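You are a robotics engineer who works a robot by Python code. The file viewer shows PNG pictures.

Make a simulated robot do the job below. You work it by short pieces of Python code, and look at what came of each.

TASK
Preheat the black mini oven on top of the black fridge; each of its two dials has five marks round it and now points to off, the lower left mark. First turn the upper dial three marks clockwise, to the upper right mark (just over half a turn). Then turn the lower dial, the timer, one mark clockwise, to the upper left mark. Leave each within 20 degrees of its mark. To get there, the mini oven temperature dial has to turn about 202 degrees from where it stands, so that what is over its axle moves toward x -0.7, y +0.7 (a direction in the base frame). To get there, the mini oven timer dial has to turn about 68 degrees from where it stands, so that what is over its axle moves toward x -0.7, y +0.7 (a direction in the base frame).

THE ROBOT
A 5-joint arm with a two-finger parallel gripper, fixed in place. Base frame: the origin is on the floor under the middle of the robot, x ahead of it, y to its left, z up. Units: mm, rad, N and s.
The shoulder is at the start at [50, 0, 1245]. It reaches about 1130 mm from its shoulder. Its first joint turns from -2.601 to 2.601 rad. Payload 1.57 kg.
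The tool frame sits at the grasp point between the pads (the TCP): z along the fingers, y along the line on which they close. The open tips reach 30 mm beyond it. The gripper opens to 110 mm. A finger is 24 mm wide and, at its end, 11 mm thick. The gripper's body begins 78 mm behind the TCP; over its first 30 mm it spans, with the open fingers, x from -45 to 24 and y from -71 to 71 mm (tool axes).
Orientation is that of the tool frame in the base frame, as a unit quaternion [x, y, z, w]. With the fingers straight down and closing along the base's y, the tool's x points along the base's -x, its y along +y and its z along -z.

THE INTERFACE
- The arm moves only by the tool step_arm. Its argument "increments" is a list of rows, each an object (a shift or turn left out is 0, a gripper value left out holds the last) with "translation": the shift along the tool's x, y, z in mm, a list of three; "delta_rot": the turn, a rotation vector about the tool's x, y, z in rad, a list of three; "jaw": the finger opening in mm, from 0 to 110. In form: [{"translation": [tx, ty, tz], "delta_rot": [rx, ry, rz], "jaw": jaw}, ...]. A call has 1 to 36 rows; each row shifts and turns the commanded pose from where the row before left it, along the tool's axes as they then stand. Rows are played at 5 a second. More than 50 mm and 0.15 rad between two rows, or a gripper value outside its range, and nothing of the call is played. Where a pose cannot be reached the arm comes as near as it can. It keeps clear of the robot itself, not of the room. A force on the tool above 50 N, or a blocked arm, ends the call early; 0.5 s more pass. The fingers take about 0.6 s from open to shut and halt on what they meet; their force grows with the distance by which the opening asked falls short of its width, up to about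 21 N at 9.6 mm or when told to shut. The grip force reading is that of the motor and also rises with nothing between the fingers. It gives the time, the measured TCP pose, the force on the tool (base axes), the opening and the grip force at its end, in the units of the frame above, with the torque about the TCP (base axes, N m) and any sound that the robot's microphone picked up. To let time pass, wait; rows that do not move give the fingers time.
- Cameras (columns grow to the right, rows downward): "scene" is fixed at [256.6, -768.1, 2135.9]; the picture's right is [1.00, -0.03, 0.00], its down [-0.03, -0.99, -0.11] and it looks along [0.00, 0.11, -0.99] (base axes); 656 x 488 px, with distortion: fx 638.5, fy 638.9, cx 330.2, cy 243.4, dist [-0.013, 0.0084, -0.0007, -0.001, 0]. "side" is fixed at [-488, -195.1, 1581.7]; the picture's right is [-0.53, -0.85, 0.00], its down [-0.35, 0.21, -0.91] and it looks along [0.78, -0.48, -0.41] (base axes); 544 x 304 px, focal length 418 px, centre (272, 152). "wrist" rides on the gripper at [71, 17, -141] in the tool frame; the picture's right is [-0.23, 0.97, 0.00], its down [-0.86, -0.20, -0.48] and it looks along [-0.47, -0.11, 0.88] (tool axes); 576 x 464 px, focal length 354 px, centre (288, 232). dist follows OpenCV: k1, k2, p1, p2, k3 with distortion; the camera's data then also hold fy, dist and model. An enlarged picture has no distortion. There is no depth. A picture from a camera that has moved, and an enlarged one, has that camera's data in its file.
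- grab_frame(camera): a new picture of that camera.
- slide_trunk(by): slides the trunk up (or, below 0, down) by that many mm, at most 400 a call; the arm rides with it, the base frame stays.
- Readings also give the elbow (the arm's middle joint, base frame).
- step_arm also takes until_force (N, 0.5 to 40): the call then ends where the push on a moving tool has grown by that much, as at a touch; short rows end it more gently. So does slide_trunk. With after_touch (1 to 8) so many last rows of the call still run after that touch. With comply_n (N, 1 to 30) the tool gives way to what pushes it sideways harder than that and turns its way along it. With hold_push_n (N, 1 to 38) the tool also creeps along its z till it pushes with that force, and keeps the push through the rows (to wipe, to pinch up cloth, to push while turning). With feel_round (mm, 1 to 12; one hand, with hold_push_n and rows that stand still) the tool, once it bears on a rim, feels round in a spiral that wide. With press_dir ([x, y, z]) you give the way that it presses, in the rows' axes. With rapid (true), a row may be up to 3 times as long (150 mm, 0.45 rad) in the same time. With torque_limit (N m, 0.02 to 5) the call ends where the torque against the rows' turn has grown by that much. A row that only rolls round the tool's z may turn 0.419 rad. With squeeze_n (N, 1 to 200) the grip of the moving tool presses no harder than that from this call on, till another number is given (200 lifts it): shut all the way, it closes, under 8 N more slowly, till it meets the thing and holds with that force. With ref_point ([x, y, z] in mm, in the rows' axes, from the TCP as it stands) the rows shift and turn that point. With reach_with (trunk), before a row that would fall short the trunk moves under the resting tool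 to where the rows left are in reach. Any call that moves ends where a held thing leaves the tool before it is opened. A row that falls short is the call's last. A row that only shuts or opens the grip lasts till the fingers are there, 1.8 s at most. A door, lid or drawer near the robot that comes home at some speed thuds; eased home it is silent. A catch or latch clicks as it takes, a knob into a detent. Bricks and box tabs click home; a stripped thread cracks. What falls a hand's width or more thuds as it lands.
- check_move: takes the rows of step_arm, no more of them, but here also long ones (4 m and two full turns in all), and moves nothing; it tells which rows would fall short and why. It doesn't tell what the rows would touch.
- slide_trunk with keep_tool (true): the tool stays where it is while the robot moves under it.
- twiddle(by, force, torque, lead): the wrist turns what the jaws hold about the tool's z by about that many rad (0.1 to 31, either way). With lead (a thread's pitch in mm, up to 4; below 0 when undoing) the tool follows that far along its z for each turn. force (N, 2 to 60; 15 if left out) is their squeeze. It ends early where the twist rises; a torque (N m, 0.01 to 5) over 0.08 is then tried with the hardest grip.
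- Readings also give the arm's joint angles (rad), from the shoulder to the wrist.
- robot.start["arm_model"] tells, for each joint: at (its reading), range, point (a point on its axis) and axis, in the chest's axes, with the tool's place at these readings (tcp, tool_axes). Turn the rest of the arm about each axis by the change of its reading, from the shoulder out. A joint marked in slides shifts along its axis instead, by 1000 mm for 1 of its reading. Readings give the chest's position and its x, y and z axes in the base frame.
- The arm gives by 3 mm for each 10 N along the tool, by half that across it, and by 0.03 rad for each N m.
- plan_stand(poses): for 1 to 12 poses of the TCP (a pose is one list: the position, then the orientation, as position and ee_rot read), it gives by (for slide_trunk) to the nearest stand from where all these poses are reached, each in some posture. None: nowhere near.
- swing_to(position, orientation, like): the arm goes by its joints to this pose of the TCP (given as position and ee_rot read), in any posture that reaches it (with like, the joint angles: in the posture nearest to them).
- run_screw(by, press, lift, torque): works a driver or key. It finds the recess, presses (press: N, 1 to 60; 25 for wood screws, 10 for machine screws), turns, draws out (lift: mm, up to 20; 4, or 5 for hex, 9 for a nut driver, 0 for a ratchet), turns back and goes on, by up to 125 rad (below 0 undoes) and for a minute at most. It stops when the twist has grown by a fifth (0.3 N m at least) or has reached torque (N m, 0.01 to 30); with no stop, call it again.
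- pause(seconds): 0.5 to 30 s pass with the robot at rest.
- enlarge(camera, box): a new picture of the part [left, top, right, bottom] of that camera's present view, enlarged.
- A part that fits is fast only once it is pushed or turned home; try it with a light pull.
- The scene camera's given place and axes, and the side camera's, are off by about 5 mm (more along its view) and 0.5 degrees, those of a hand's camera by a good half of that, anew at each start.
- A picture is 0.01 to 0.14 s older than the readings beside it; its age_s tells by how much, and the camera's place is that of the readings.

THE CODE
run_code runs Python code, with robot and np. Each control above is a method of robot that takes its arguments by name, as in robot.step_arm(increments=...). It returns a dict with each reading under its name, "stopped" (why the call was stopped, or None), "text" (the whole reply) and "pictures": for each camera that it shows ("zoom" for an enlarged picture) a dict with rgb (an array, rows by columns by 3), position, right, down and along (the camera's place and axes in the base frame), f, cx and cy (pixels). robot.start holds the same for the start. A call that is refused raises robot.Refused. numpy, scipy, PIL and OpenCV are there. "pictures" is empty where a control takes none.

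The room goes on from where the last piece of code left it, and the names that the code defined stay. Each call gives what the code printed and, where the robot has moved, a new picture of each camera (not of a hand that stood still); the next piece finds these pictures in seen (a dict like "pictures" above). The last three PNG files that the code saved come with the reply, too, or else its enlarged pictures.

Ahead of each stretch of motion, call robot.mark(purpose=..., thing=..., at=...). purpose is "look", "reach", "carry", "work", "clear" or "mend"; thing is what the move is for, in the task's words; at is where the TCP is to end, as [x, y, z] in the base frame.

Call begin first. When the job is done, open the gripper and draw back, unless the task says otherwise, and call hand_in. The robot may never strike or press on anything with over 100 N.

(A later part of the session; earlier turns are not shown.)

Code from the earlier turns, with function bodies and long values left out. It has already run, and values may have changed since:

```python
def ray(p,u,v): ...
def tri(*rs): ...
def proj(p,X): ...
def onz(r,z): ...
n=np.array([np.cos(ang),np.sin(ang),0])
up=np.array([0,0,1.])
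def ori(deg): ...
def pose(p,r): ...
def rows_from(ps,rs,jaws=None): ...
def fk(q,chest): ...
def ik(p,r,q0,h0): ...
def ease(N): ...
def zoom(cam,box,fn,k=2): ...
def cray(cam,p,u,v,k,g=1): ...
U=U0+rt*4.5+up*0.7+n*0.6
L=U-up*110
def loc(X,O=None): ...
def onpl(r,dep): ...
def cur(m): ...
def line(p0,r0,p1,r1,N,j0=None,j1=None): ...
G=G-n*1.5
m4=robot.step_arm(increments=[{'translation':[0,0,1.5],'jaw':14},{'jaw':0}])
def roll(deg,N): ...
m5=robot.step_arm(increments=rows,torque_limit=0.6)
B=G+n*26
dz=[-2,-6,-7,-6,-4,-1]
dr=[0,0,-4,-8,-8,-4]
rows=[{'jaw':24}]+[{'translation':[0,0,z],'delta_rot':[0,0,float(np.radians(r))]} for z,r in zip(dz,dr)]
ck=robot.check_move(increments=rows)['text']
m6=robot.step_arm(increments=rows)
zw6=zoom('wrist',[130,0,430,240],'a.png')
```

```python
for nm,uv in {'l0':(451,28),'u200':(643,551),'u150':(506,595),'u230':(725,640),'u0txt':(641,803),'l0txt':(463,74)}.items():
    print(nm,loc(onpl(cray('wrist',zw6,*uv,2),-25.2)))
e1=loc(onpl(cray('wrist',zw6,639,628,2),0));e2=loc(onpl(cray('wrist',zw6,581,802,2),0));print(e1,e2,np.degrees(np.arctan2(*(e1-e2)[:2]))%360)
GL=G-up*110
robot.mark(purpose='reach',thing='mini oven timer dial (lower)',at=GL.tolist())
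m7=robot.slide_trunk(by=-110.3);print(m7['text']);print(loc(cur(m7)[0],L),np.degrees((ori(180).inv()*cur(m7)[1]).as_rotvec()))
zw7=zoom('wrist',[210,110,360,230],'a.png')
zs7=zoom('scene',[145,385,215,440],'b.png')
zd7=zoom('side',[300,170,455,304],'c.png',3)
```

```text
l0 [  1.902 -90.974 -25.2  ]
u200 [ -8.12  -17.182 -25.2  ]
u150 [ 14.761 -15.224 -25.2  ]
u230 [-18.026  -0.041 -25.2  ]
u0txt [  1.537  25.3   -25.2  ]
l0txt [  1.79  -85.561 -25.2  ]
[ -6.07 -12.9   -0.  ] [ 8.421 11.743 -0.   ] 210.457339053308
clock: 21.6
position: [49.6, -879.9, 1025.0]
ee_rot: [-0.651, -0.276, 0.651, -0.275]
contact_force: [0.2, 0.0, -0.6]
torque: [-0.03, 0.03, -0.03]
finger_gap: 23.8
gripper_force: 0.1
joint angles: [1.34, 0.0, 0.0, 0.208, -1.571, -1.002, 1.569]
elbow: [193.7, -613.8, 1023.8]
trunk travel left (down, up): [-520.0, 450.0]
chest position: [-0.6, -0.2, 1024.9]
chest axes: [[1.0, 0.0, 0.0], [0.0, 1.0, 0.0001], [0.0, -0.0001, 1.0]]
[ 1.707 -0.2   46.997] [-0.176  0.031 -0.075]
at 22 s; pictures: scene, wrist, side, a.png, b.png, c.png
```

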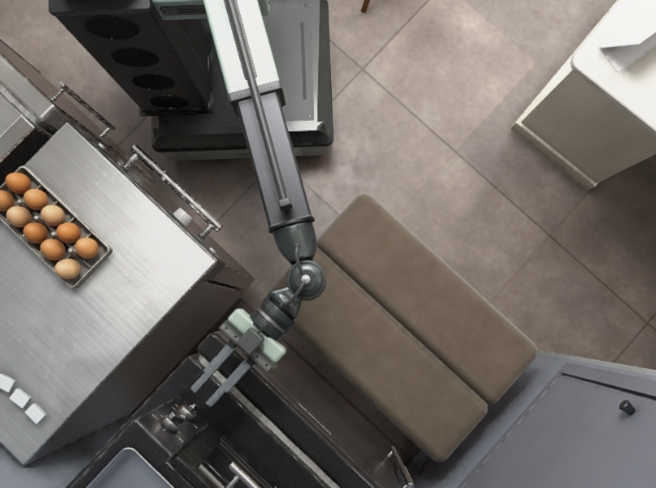

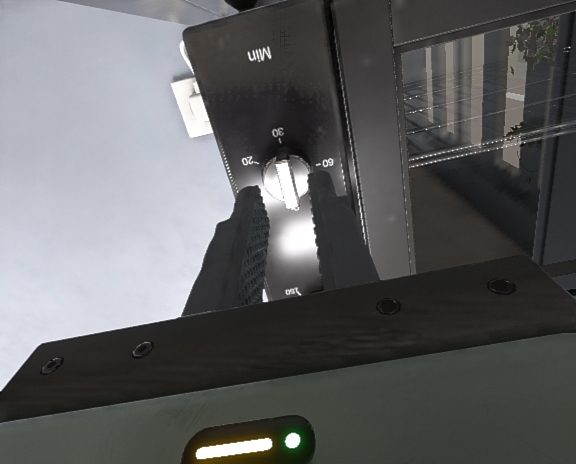

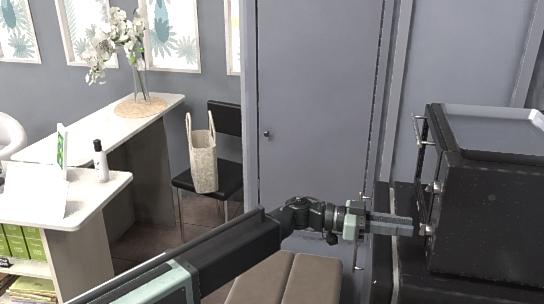

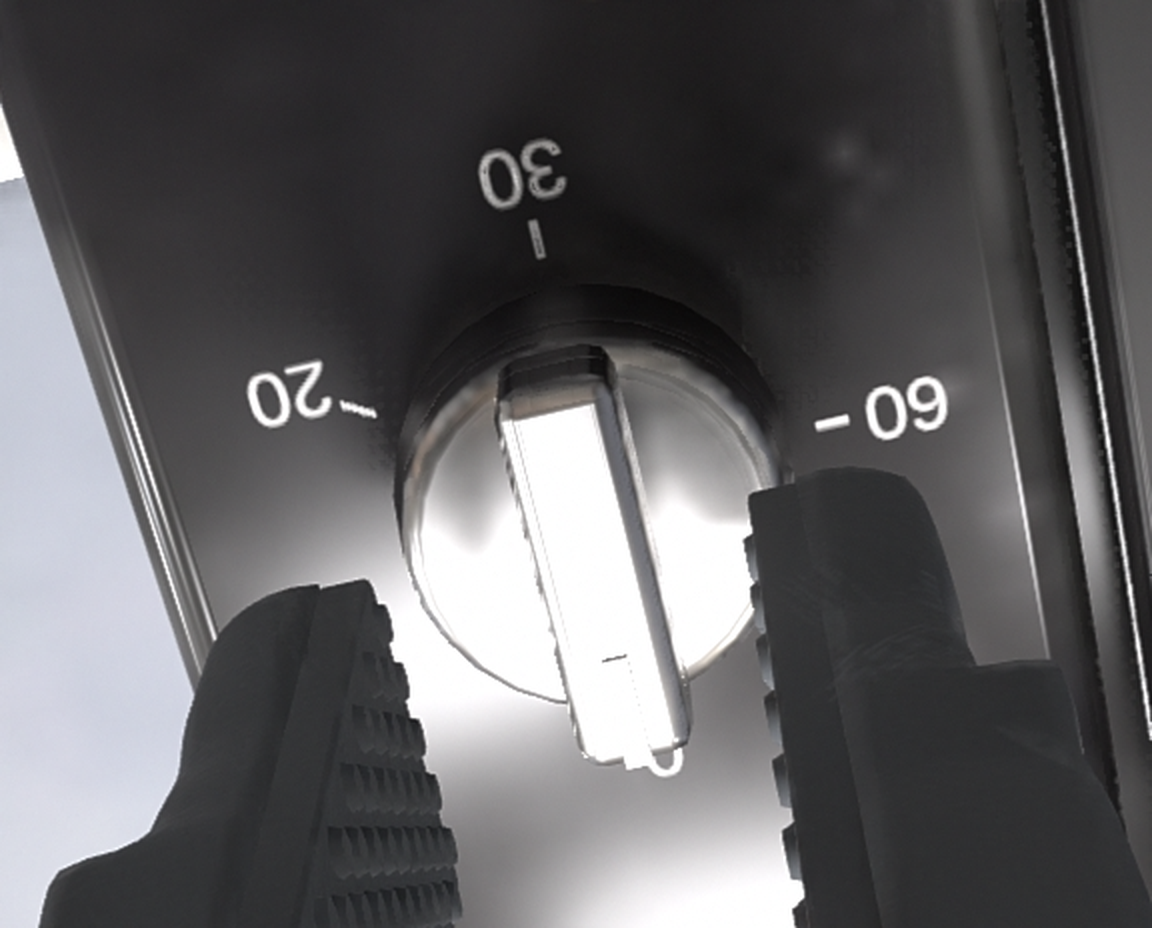

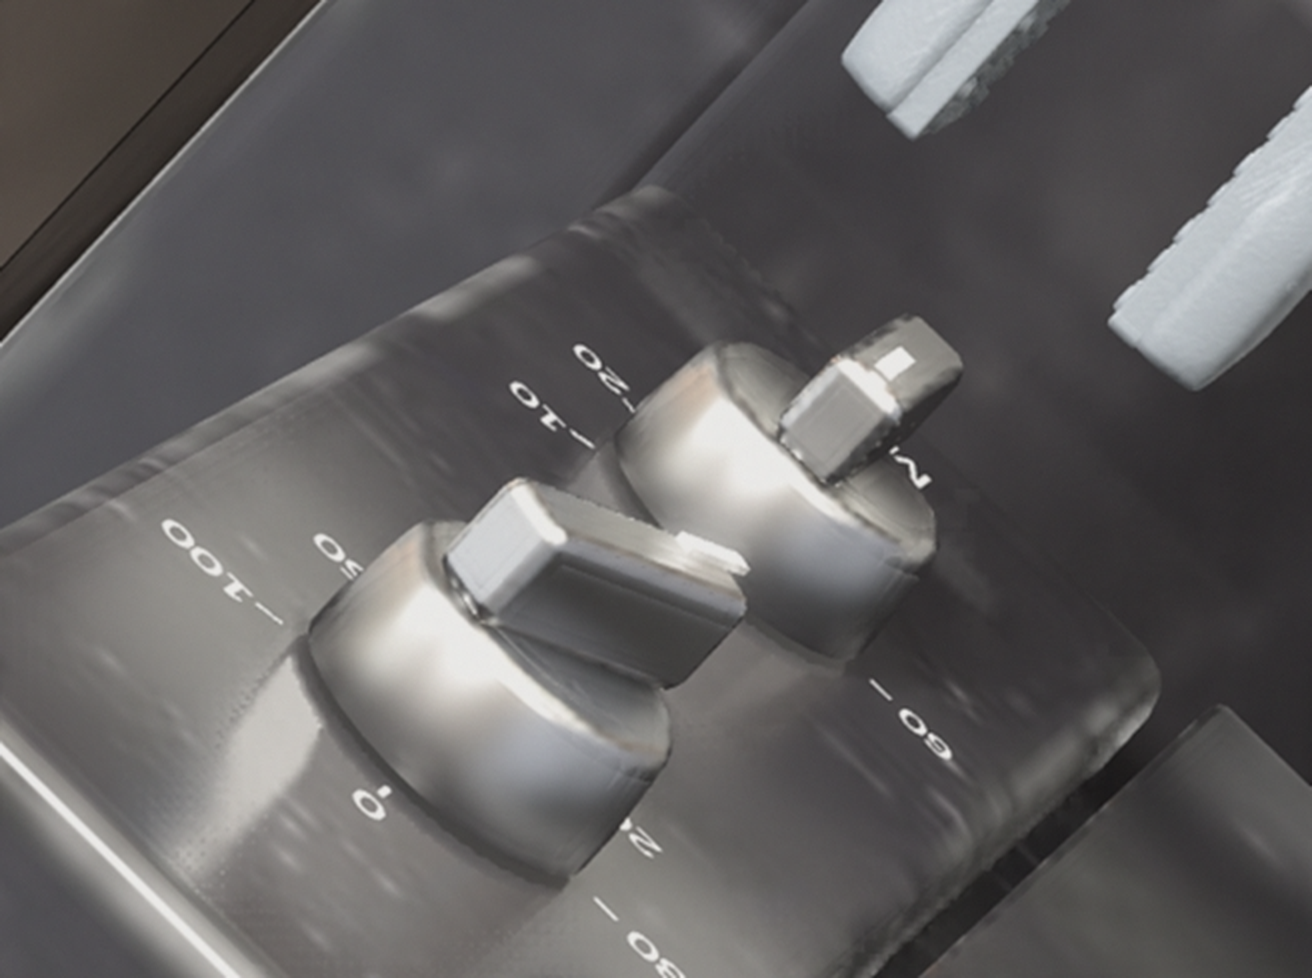

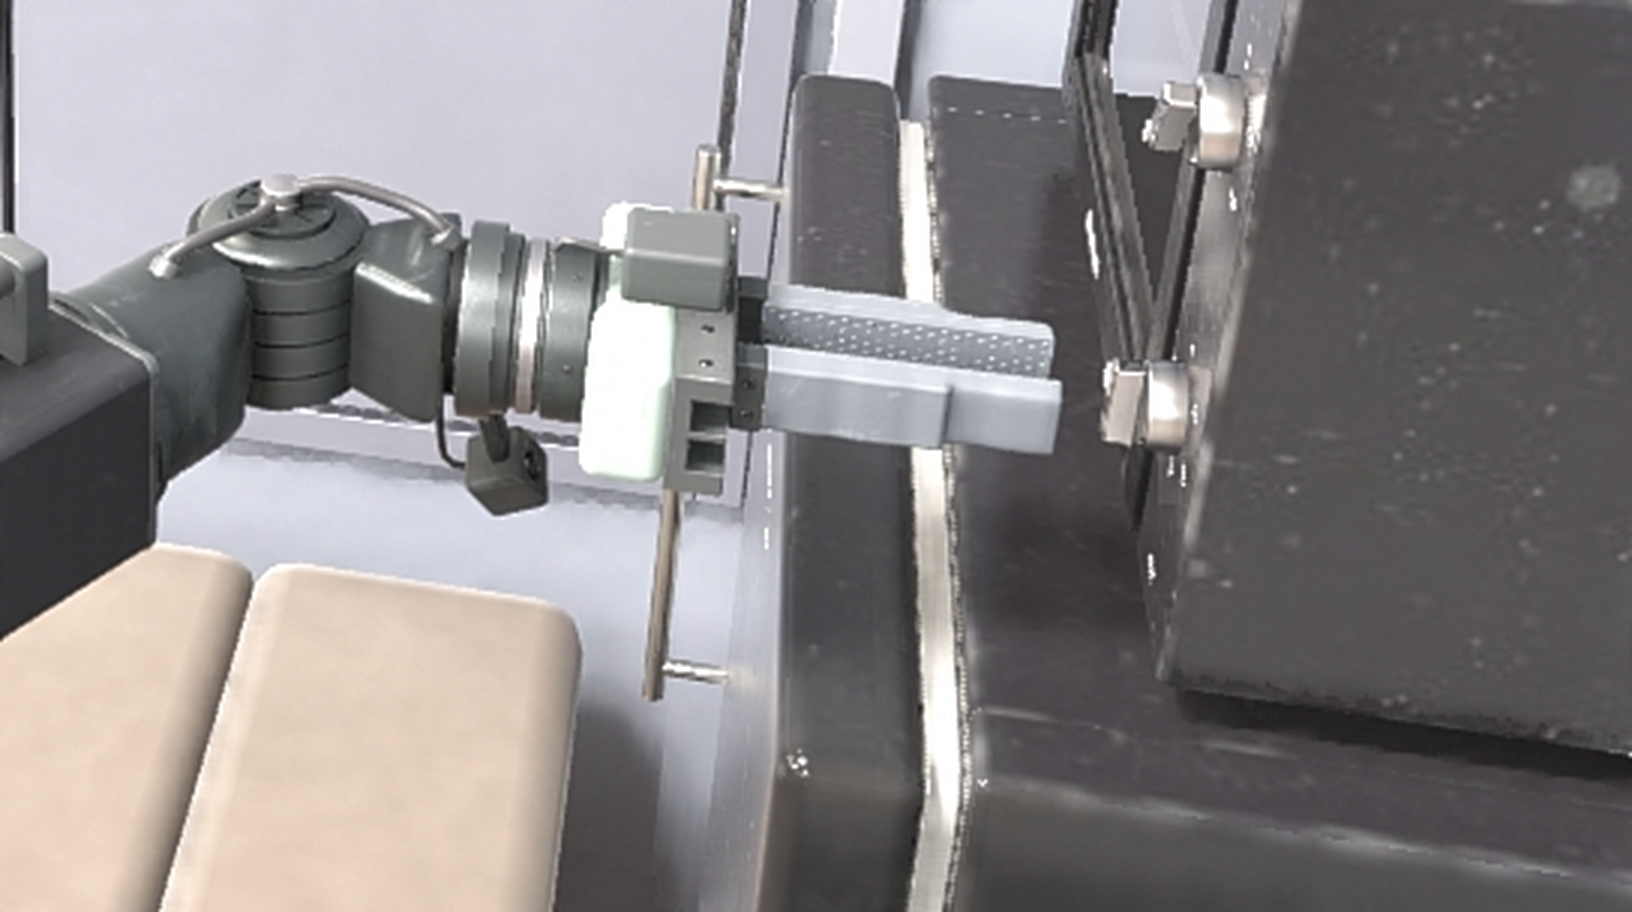

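```python
for nm,uv in {'30':(537,239),'20':(358,410),'60':(832,423)}.items():
    print(nm,loc(onpl(cray('wrist',zw7,*uv,2),-25.2),L))
w=np.diff(ease(5))
rows=[{'translation':[0,float(.7*x),float(25.3*x)],'jaw':j} for x,j in zip(w,[24,24,21,21,18])]
ck=robot.check_move(increments=rows)['text'];print(ck);assert 'every row' in ck
robot.mark(purpose='reach',thing='mini oven timer dial (lower)',at=GL.tolist())
m8=robot.step_arm(increments=rows,until_force=6);print(m8['stopped'],m8['contact_force'],loc(cur(m8)[0],L))
if m8['stopped'] is None:
    m9=robot.step_arm(increments=[{'jaw':0}]);print(m9['text']);print(loc(cur(m9)[0],L),np.degrees((ori(180).inv()*cur(m9)[1]).as_rotvec()))
zw=zoom('wrist',[210,130,360,250],'a.png')
zs=zoom('scene',[145,385,215,440],'b.png')
zd=zoom('side',[390,200,450,260],'c.png',3)
```

```text
30 [  3.071 -21.892 -25.2  ]
20 [ 20.406 -11.821 -25.2  ]
60 [-16.609  -2.105 -25.2  ]
every row is in reach
None [-0.1, 0.4, 0.5] [ 1.297  0.8   22.666]
clock: 23.6
position: [33.1, -897.7, 1026.0]
ee_rot: [0.653, 0.275, -0.651, 0.274]
contact_force: [1.1, -0.4, 1.1]
mean force: [0.4, -0.28, 1.24]
torque: [0.01, 0.0, -0.05]
finger_gap: 8.9
gripper_force: 21.4
joint angles: [1.368, 0.0, 0.0, 0.223, -1.566, -0.977, 1.567]
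elbow: [180.4, -629.4, 1027.1]
joints allow a turn about the tool's z of: [1.396, -4.538]
trunk travel left (down, up): [-520.0, 450.0]
chest position: [-0.9, 1.1, 1025.4]
chest axes: [[1.0, 0.0, 0.0], [0.0, 1.0, 0.0], [0.0, 0.0, 1.0]]
[ 1.084  0.8   22.734] [ 0.037  0.181 -0.012]
at 24 s; pictures: scene, wrist, side, a.png, b.png, c.png
```

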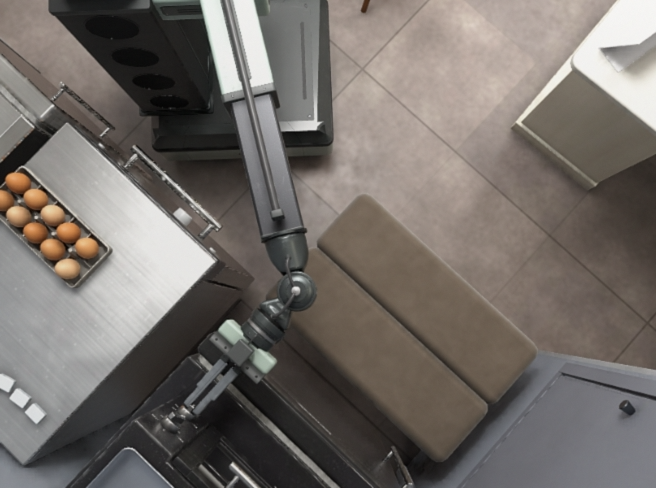

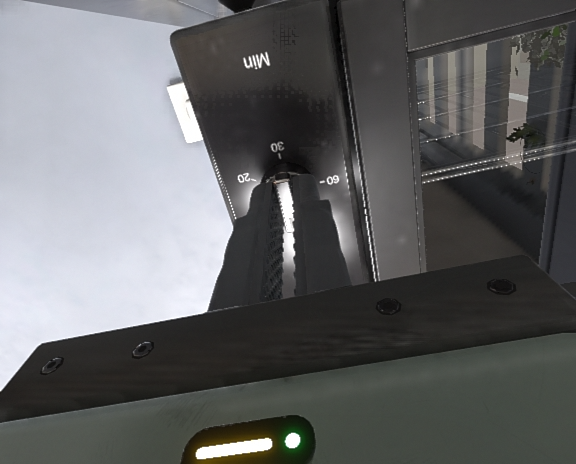

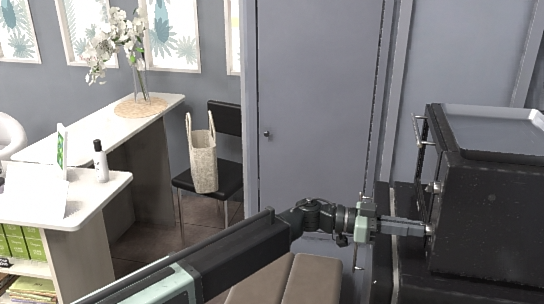

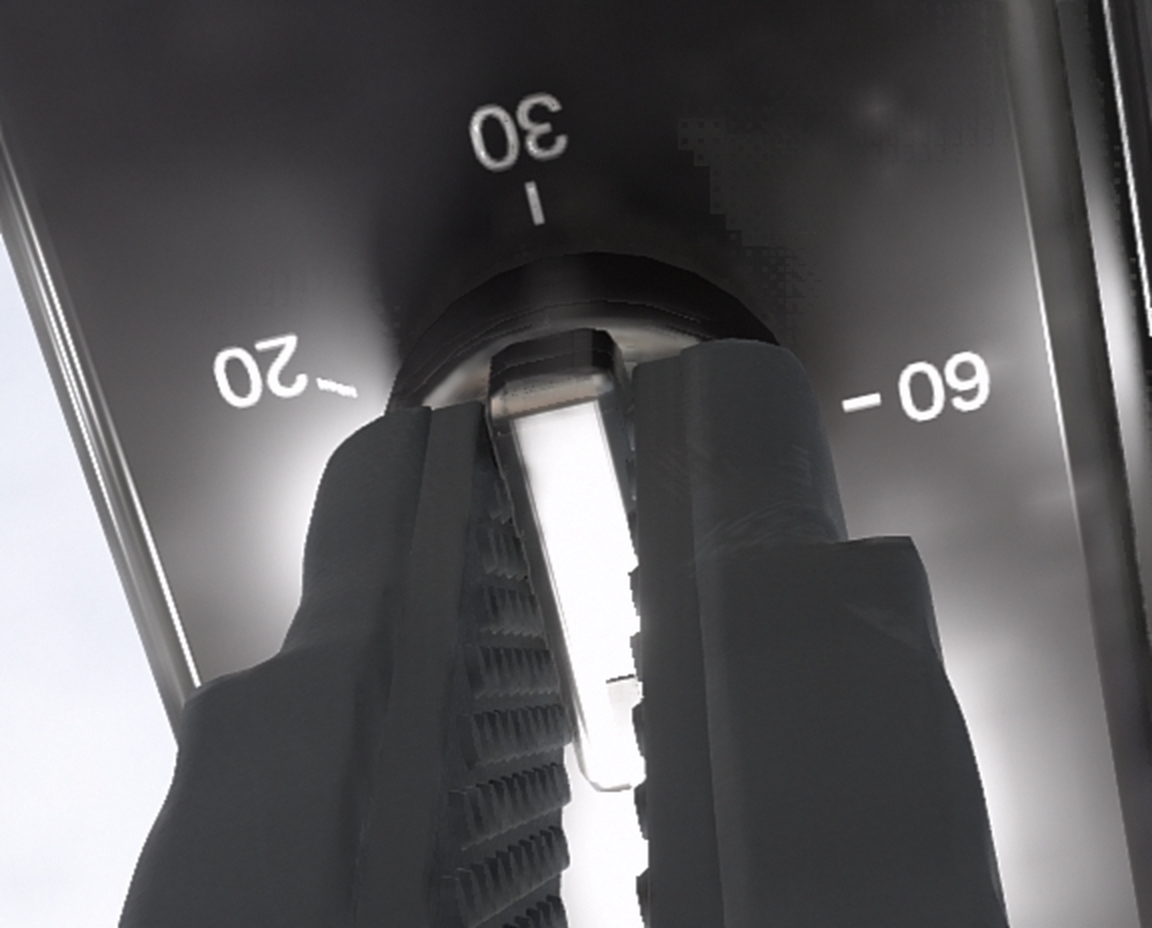

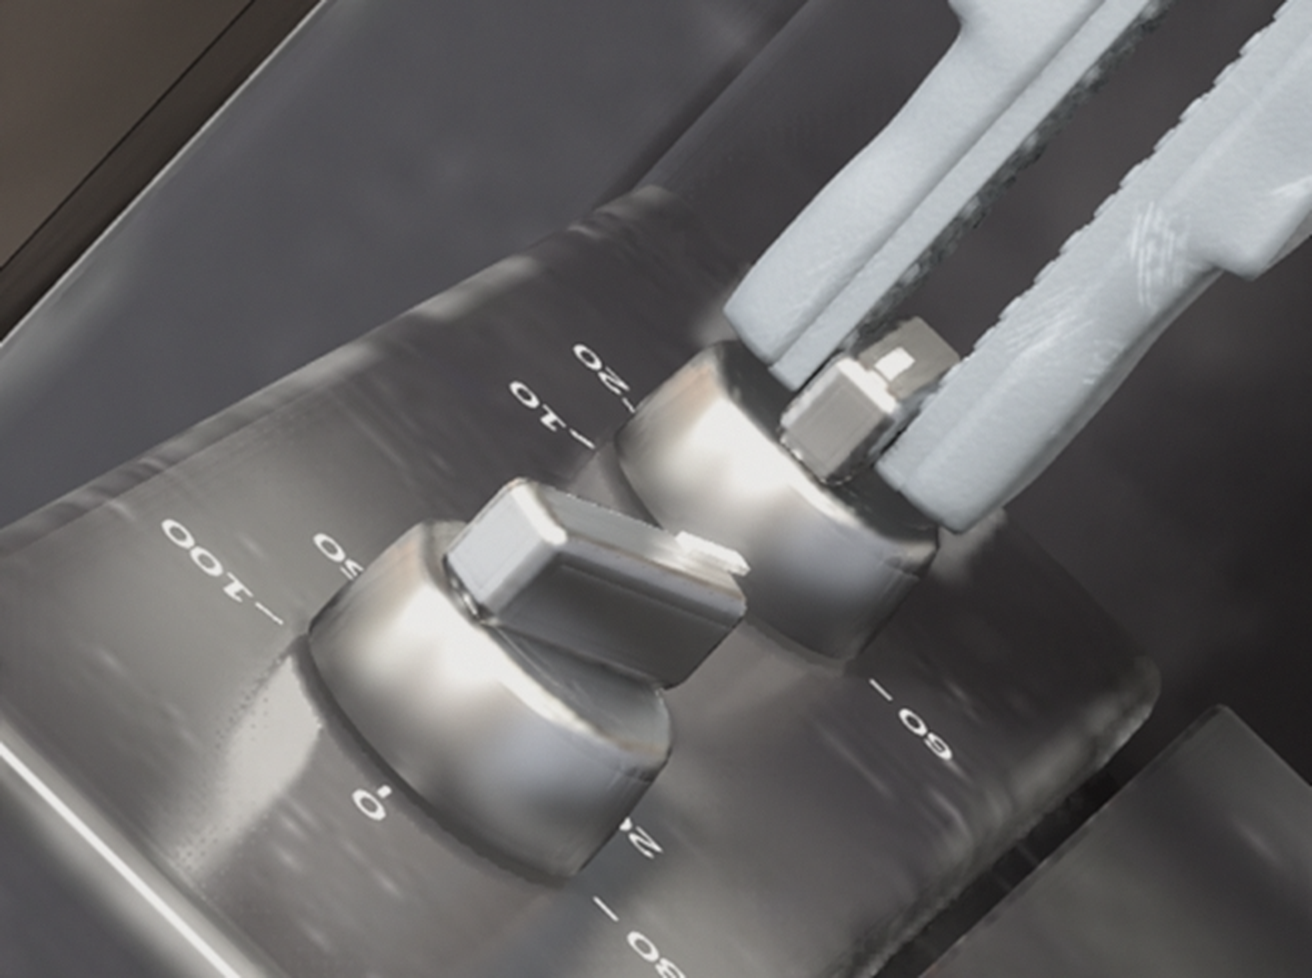

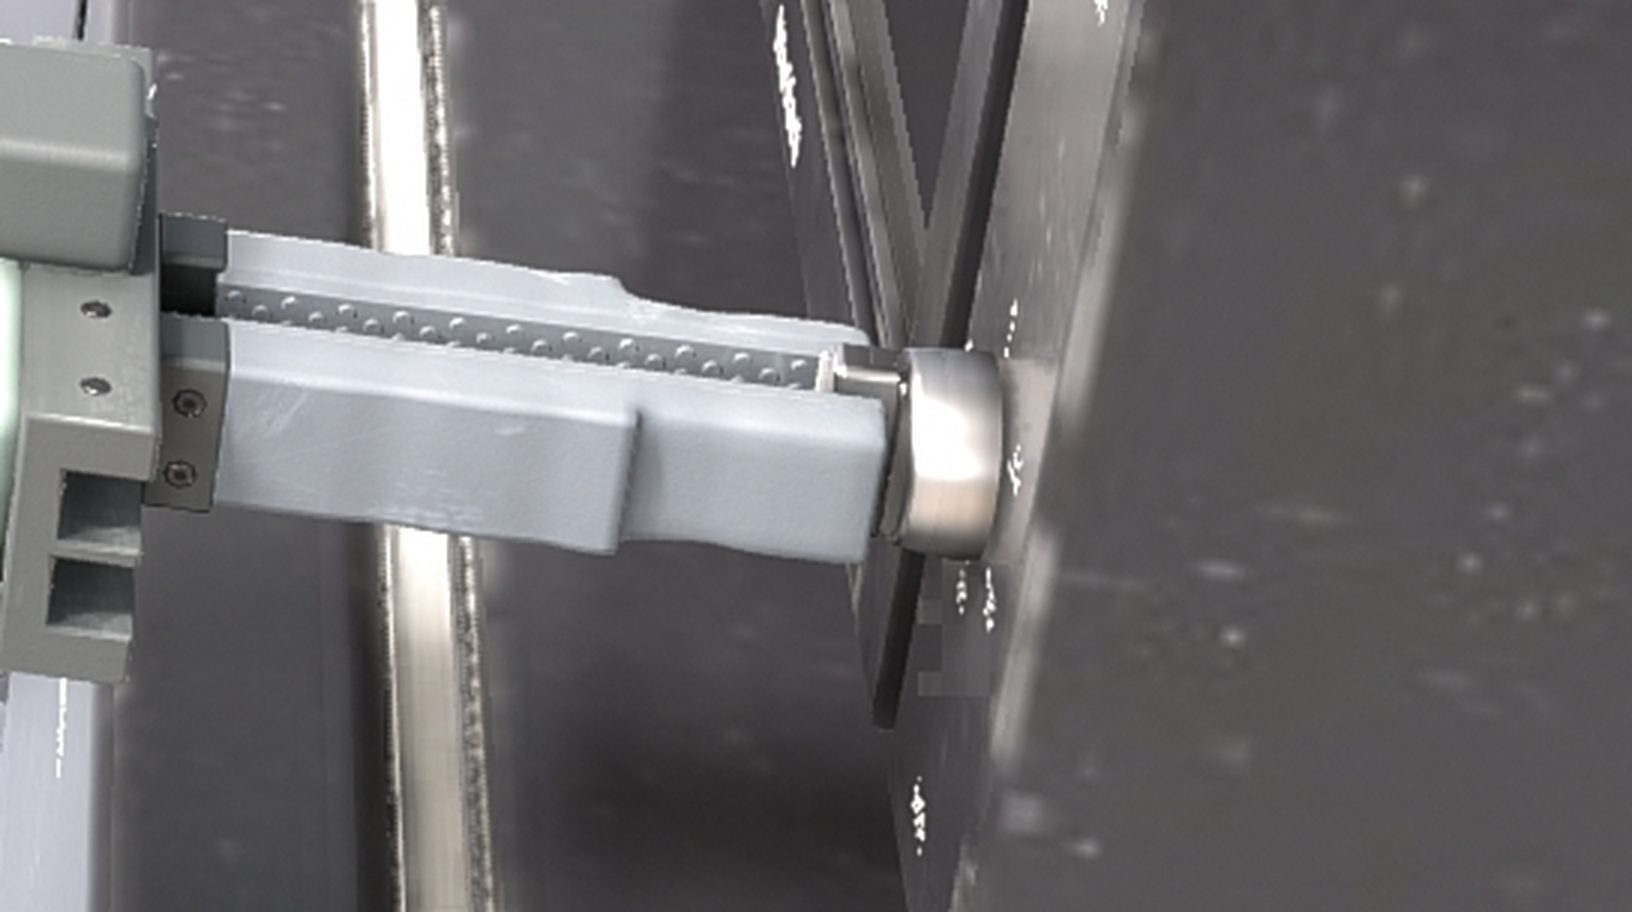

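```python
rows=roll(65,9)
ck=robot.check_move(increments=rows)['text'];print(ck);assert 'every row' in ck
robot.mark(purpose='work',thing='mini oven timer dial (lower)',at=[float(x) for x in m9['position']])
m10=robot.step_arm(increments=rows,torque_limit=0.6);print(m10['text']);print(loc(cur(m10)[0],L),np.degrees((ori(180).inv()*cur(m10)[1]).as_rotvec()))
zw=zoom('wrist',[210,130,360,250],'a.png')
zs=zoom('scene',[145,385,215,440],'b.png')
```

```text
every row is in reach
clock: 25.7
position: [33.6, -898.3, 1025.6]
ee_rot: [0.698, -0.12, -0.404, 0.58]
contact_force: [0.2, -0.3, 0.3]
torque: [-0.06, 0.01, -0.06]
finger_gap: 9.0
gripper_force: 21.5
joint angles: [1.367, 0.0, 0.0, 0.223, -1.567, -0.981, 2.7]
elbow: [180.9, -633.1, 1025.5]
joints allow a turn about the tool's z of: [0.175, -5.585]
trunk travel left (down, up): [-520.0, 450.0]
chest position: [-1.0, 0.9, 1025.9]
chest axes: [[1.0, 0.0, 0.0001], [0.0, 1.0, 0.0002], [-0.0001, -0.0002, 1.0]]
[ 0.307  0.4   22.654] [ 0.344 -0.077 64.896]
at 26 s; pictures: scene, wrist, side, a.png, b.png
```

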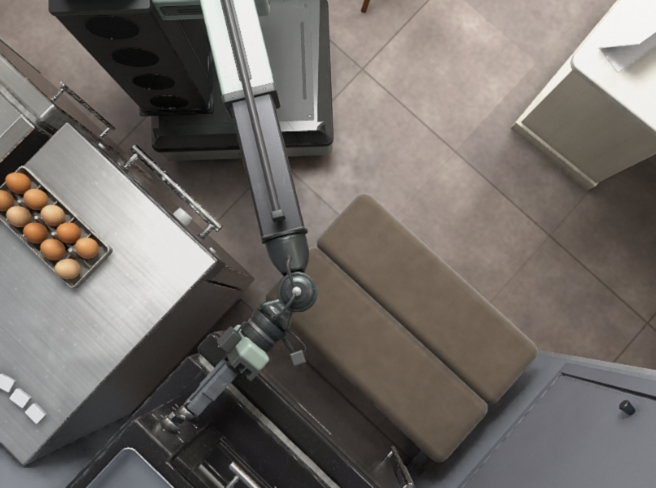

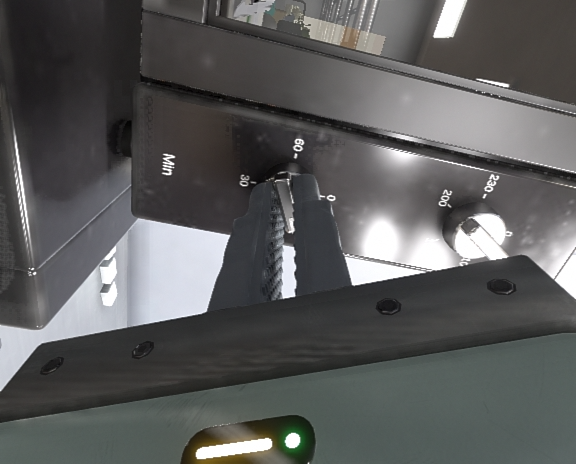

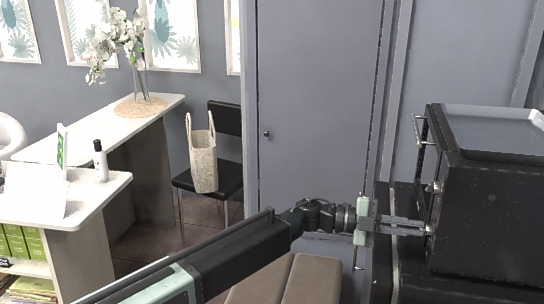

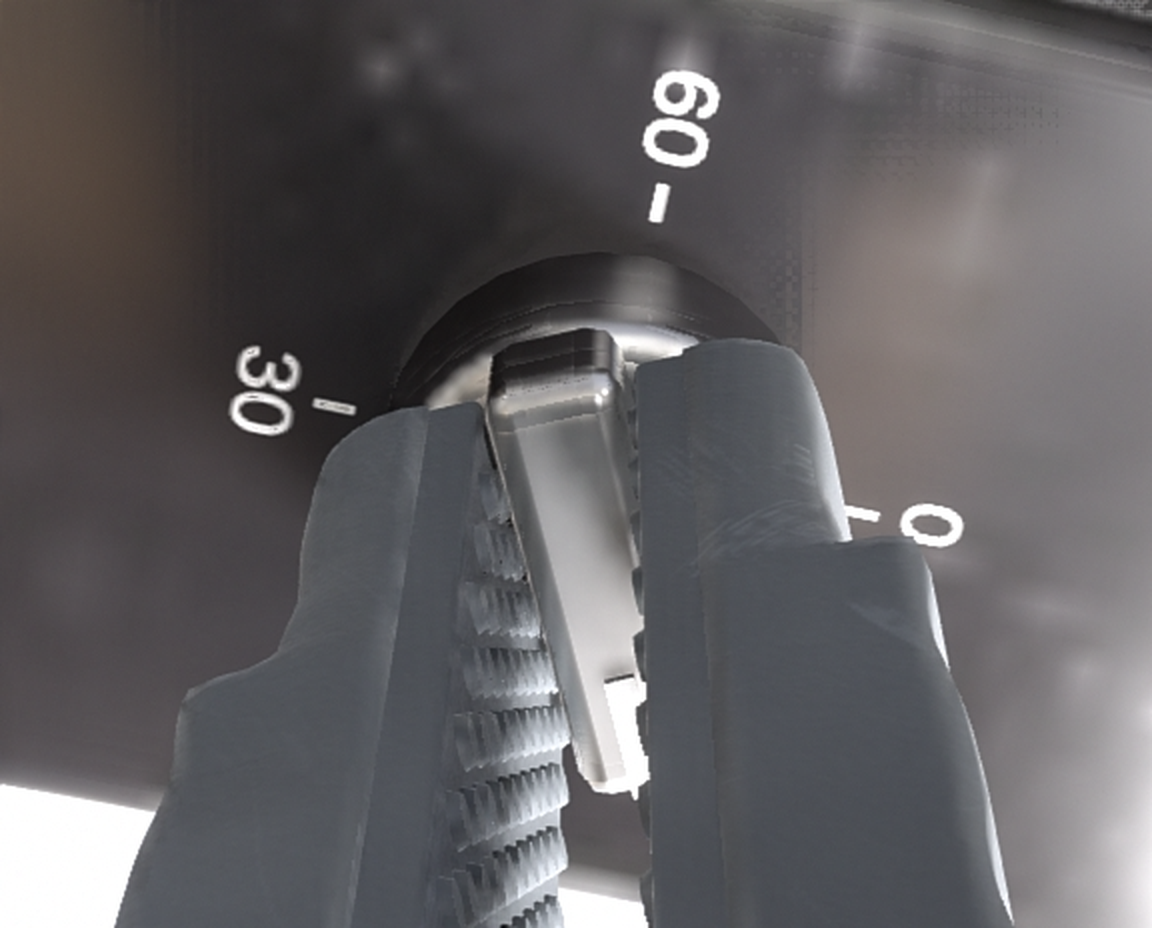

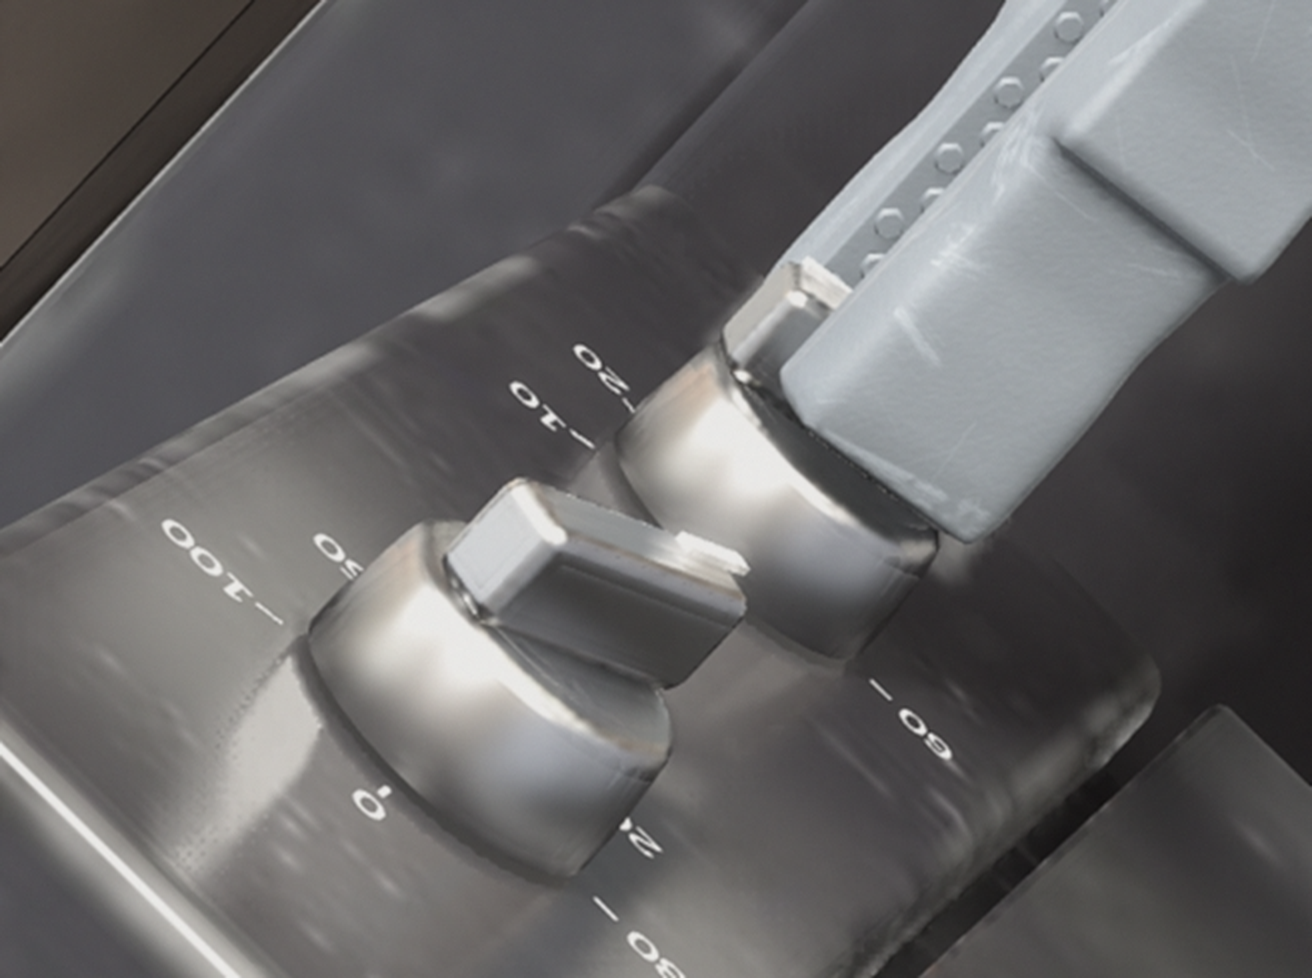

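```python
tt=ease(8);w=np.diff(tt)
rows=[{'jaw':26}]+[{'translation':[0,0,float(-120*x)],'jaw':float(26+54*y)} for x,y in zip(w,np.linspace(0,1,9)[1:])]
ck=robot.check_move(increments=rows)['text'];print(ck);assert 'every row' in ck
robot.mark(purpose='clear',thing='mini oven timer dial (lower)',at=(cur(m10)[0]+n*120).tolist())
m11=robot.step_arm(increments=rows);print(m11['text'])
w_=robot.grab_frame(camera='wrist')['pictures']['wrist']
u,v=proj(w_,(U+L)/2-n*12);print(u,v)
zw=zoom('wrist',[int(u-115),int(v-92),int(u+115),int(v+92)],'a.png')
zs=zoom('scene',[145,385,215,440],'b.png')
```

```text
every row is in reach
clock: 28.6
position: [116.5, -812.0, 1025.4]
ee_rot: [0.698, -0.117, -0.402, 0.581]
contact_force: [-0.3, 0.2, -0.4]
torque: [0.02, -0.03, -0.02]
finger_gap: 79.8
gripper_force: 0.0
joint angles: [1.223, 0.0, 0.0, 0.162, -1.569, -1.119, 2.704]
elbow: [248.2, -548.4, 1025.6]
joints allow a turn about the tool's z of: [0.175, -5.585]
trunk travel left (down, up): [-520.0, 450.0]
chest position: [-1.0, 1.0, 1025.9]
chest axes: [[1.0, 0.0, 0.0001], [0.0, 1.0, 0.0001], [-0.0001, -0.0001, 1.0]]
351.05900092620925 151.04469173732298
at 29 s; pictures: scene, wrist, side, a.png, b.png
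```

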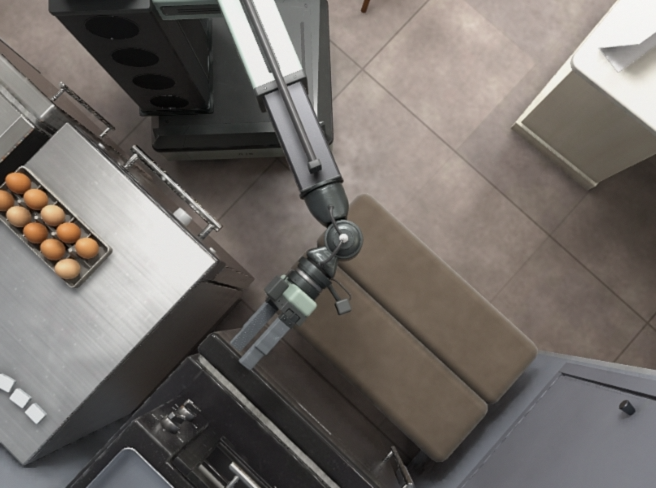

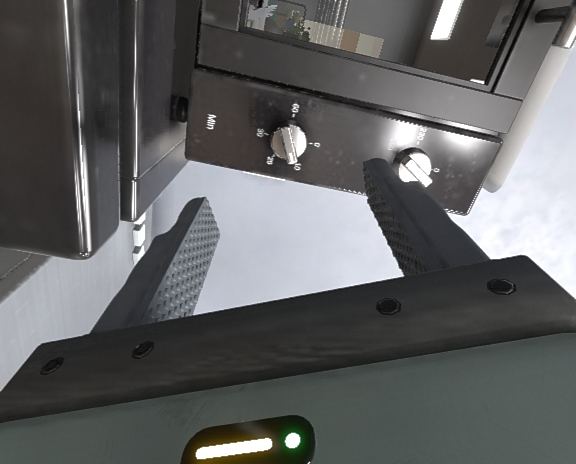

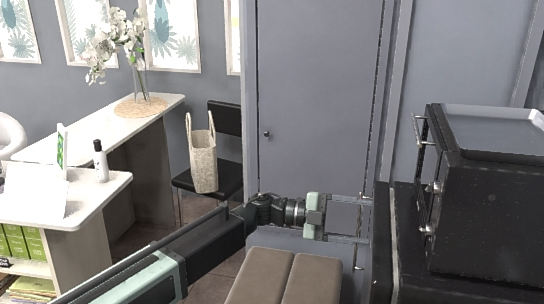

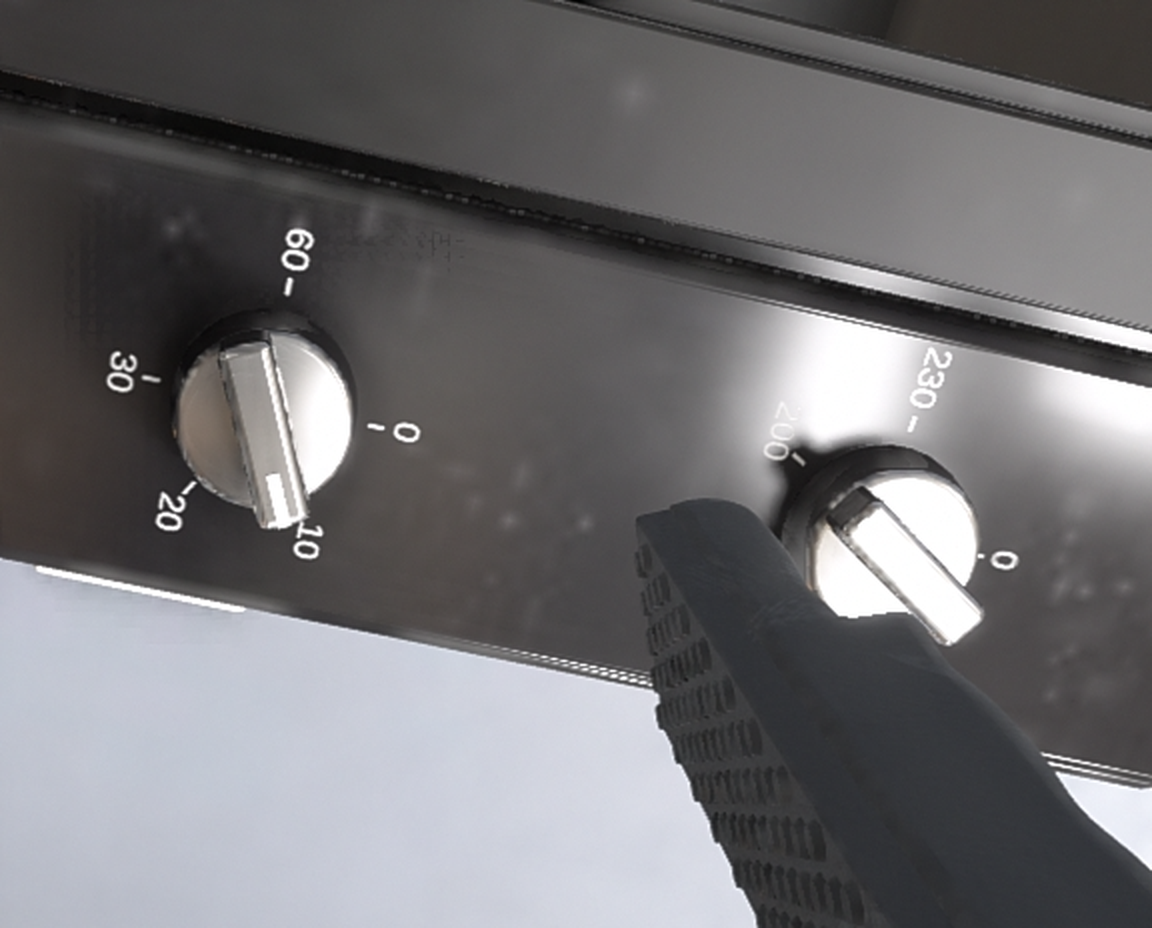

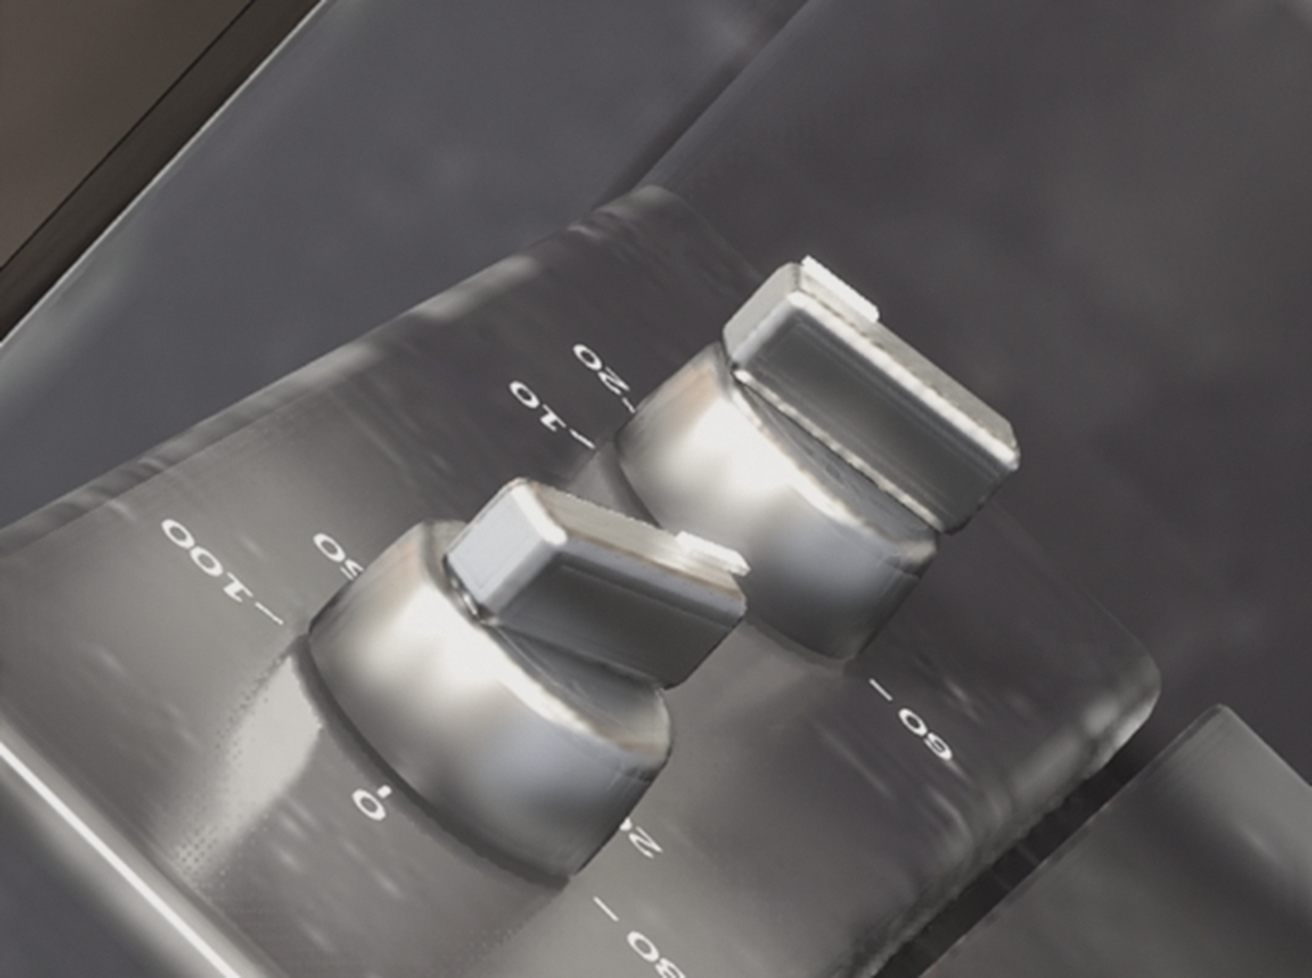

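```python
for nm,(tip,tail) in {'timer':((284,523),(244,352)),'temp':((860,517),(968,629))}.items():
    e1=loc(onpl(cray('wrist',zw,*tip,2),0));e2=loc(onpl(cray('wrist',zw,*tail,2),0));print(nm,np.degrees(np.arctan2(*(e1-e2)[:2]))%360)
```

```text
timer 64.99517994698977
temp 210.33349513723405
at 29 s; pictures: none, as the robot has not moved
```

Request:
hand_in()

```text
Handed in.
```

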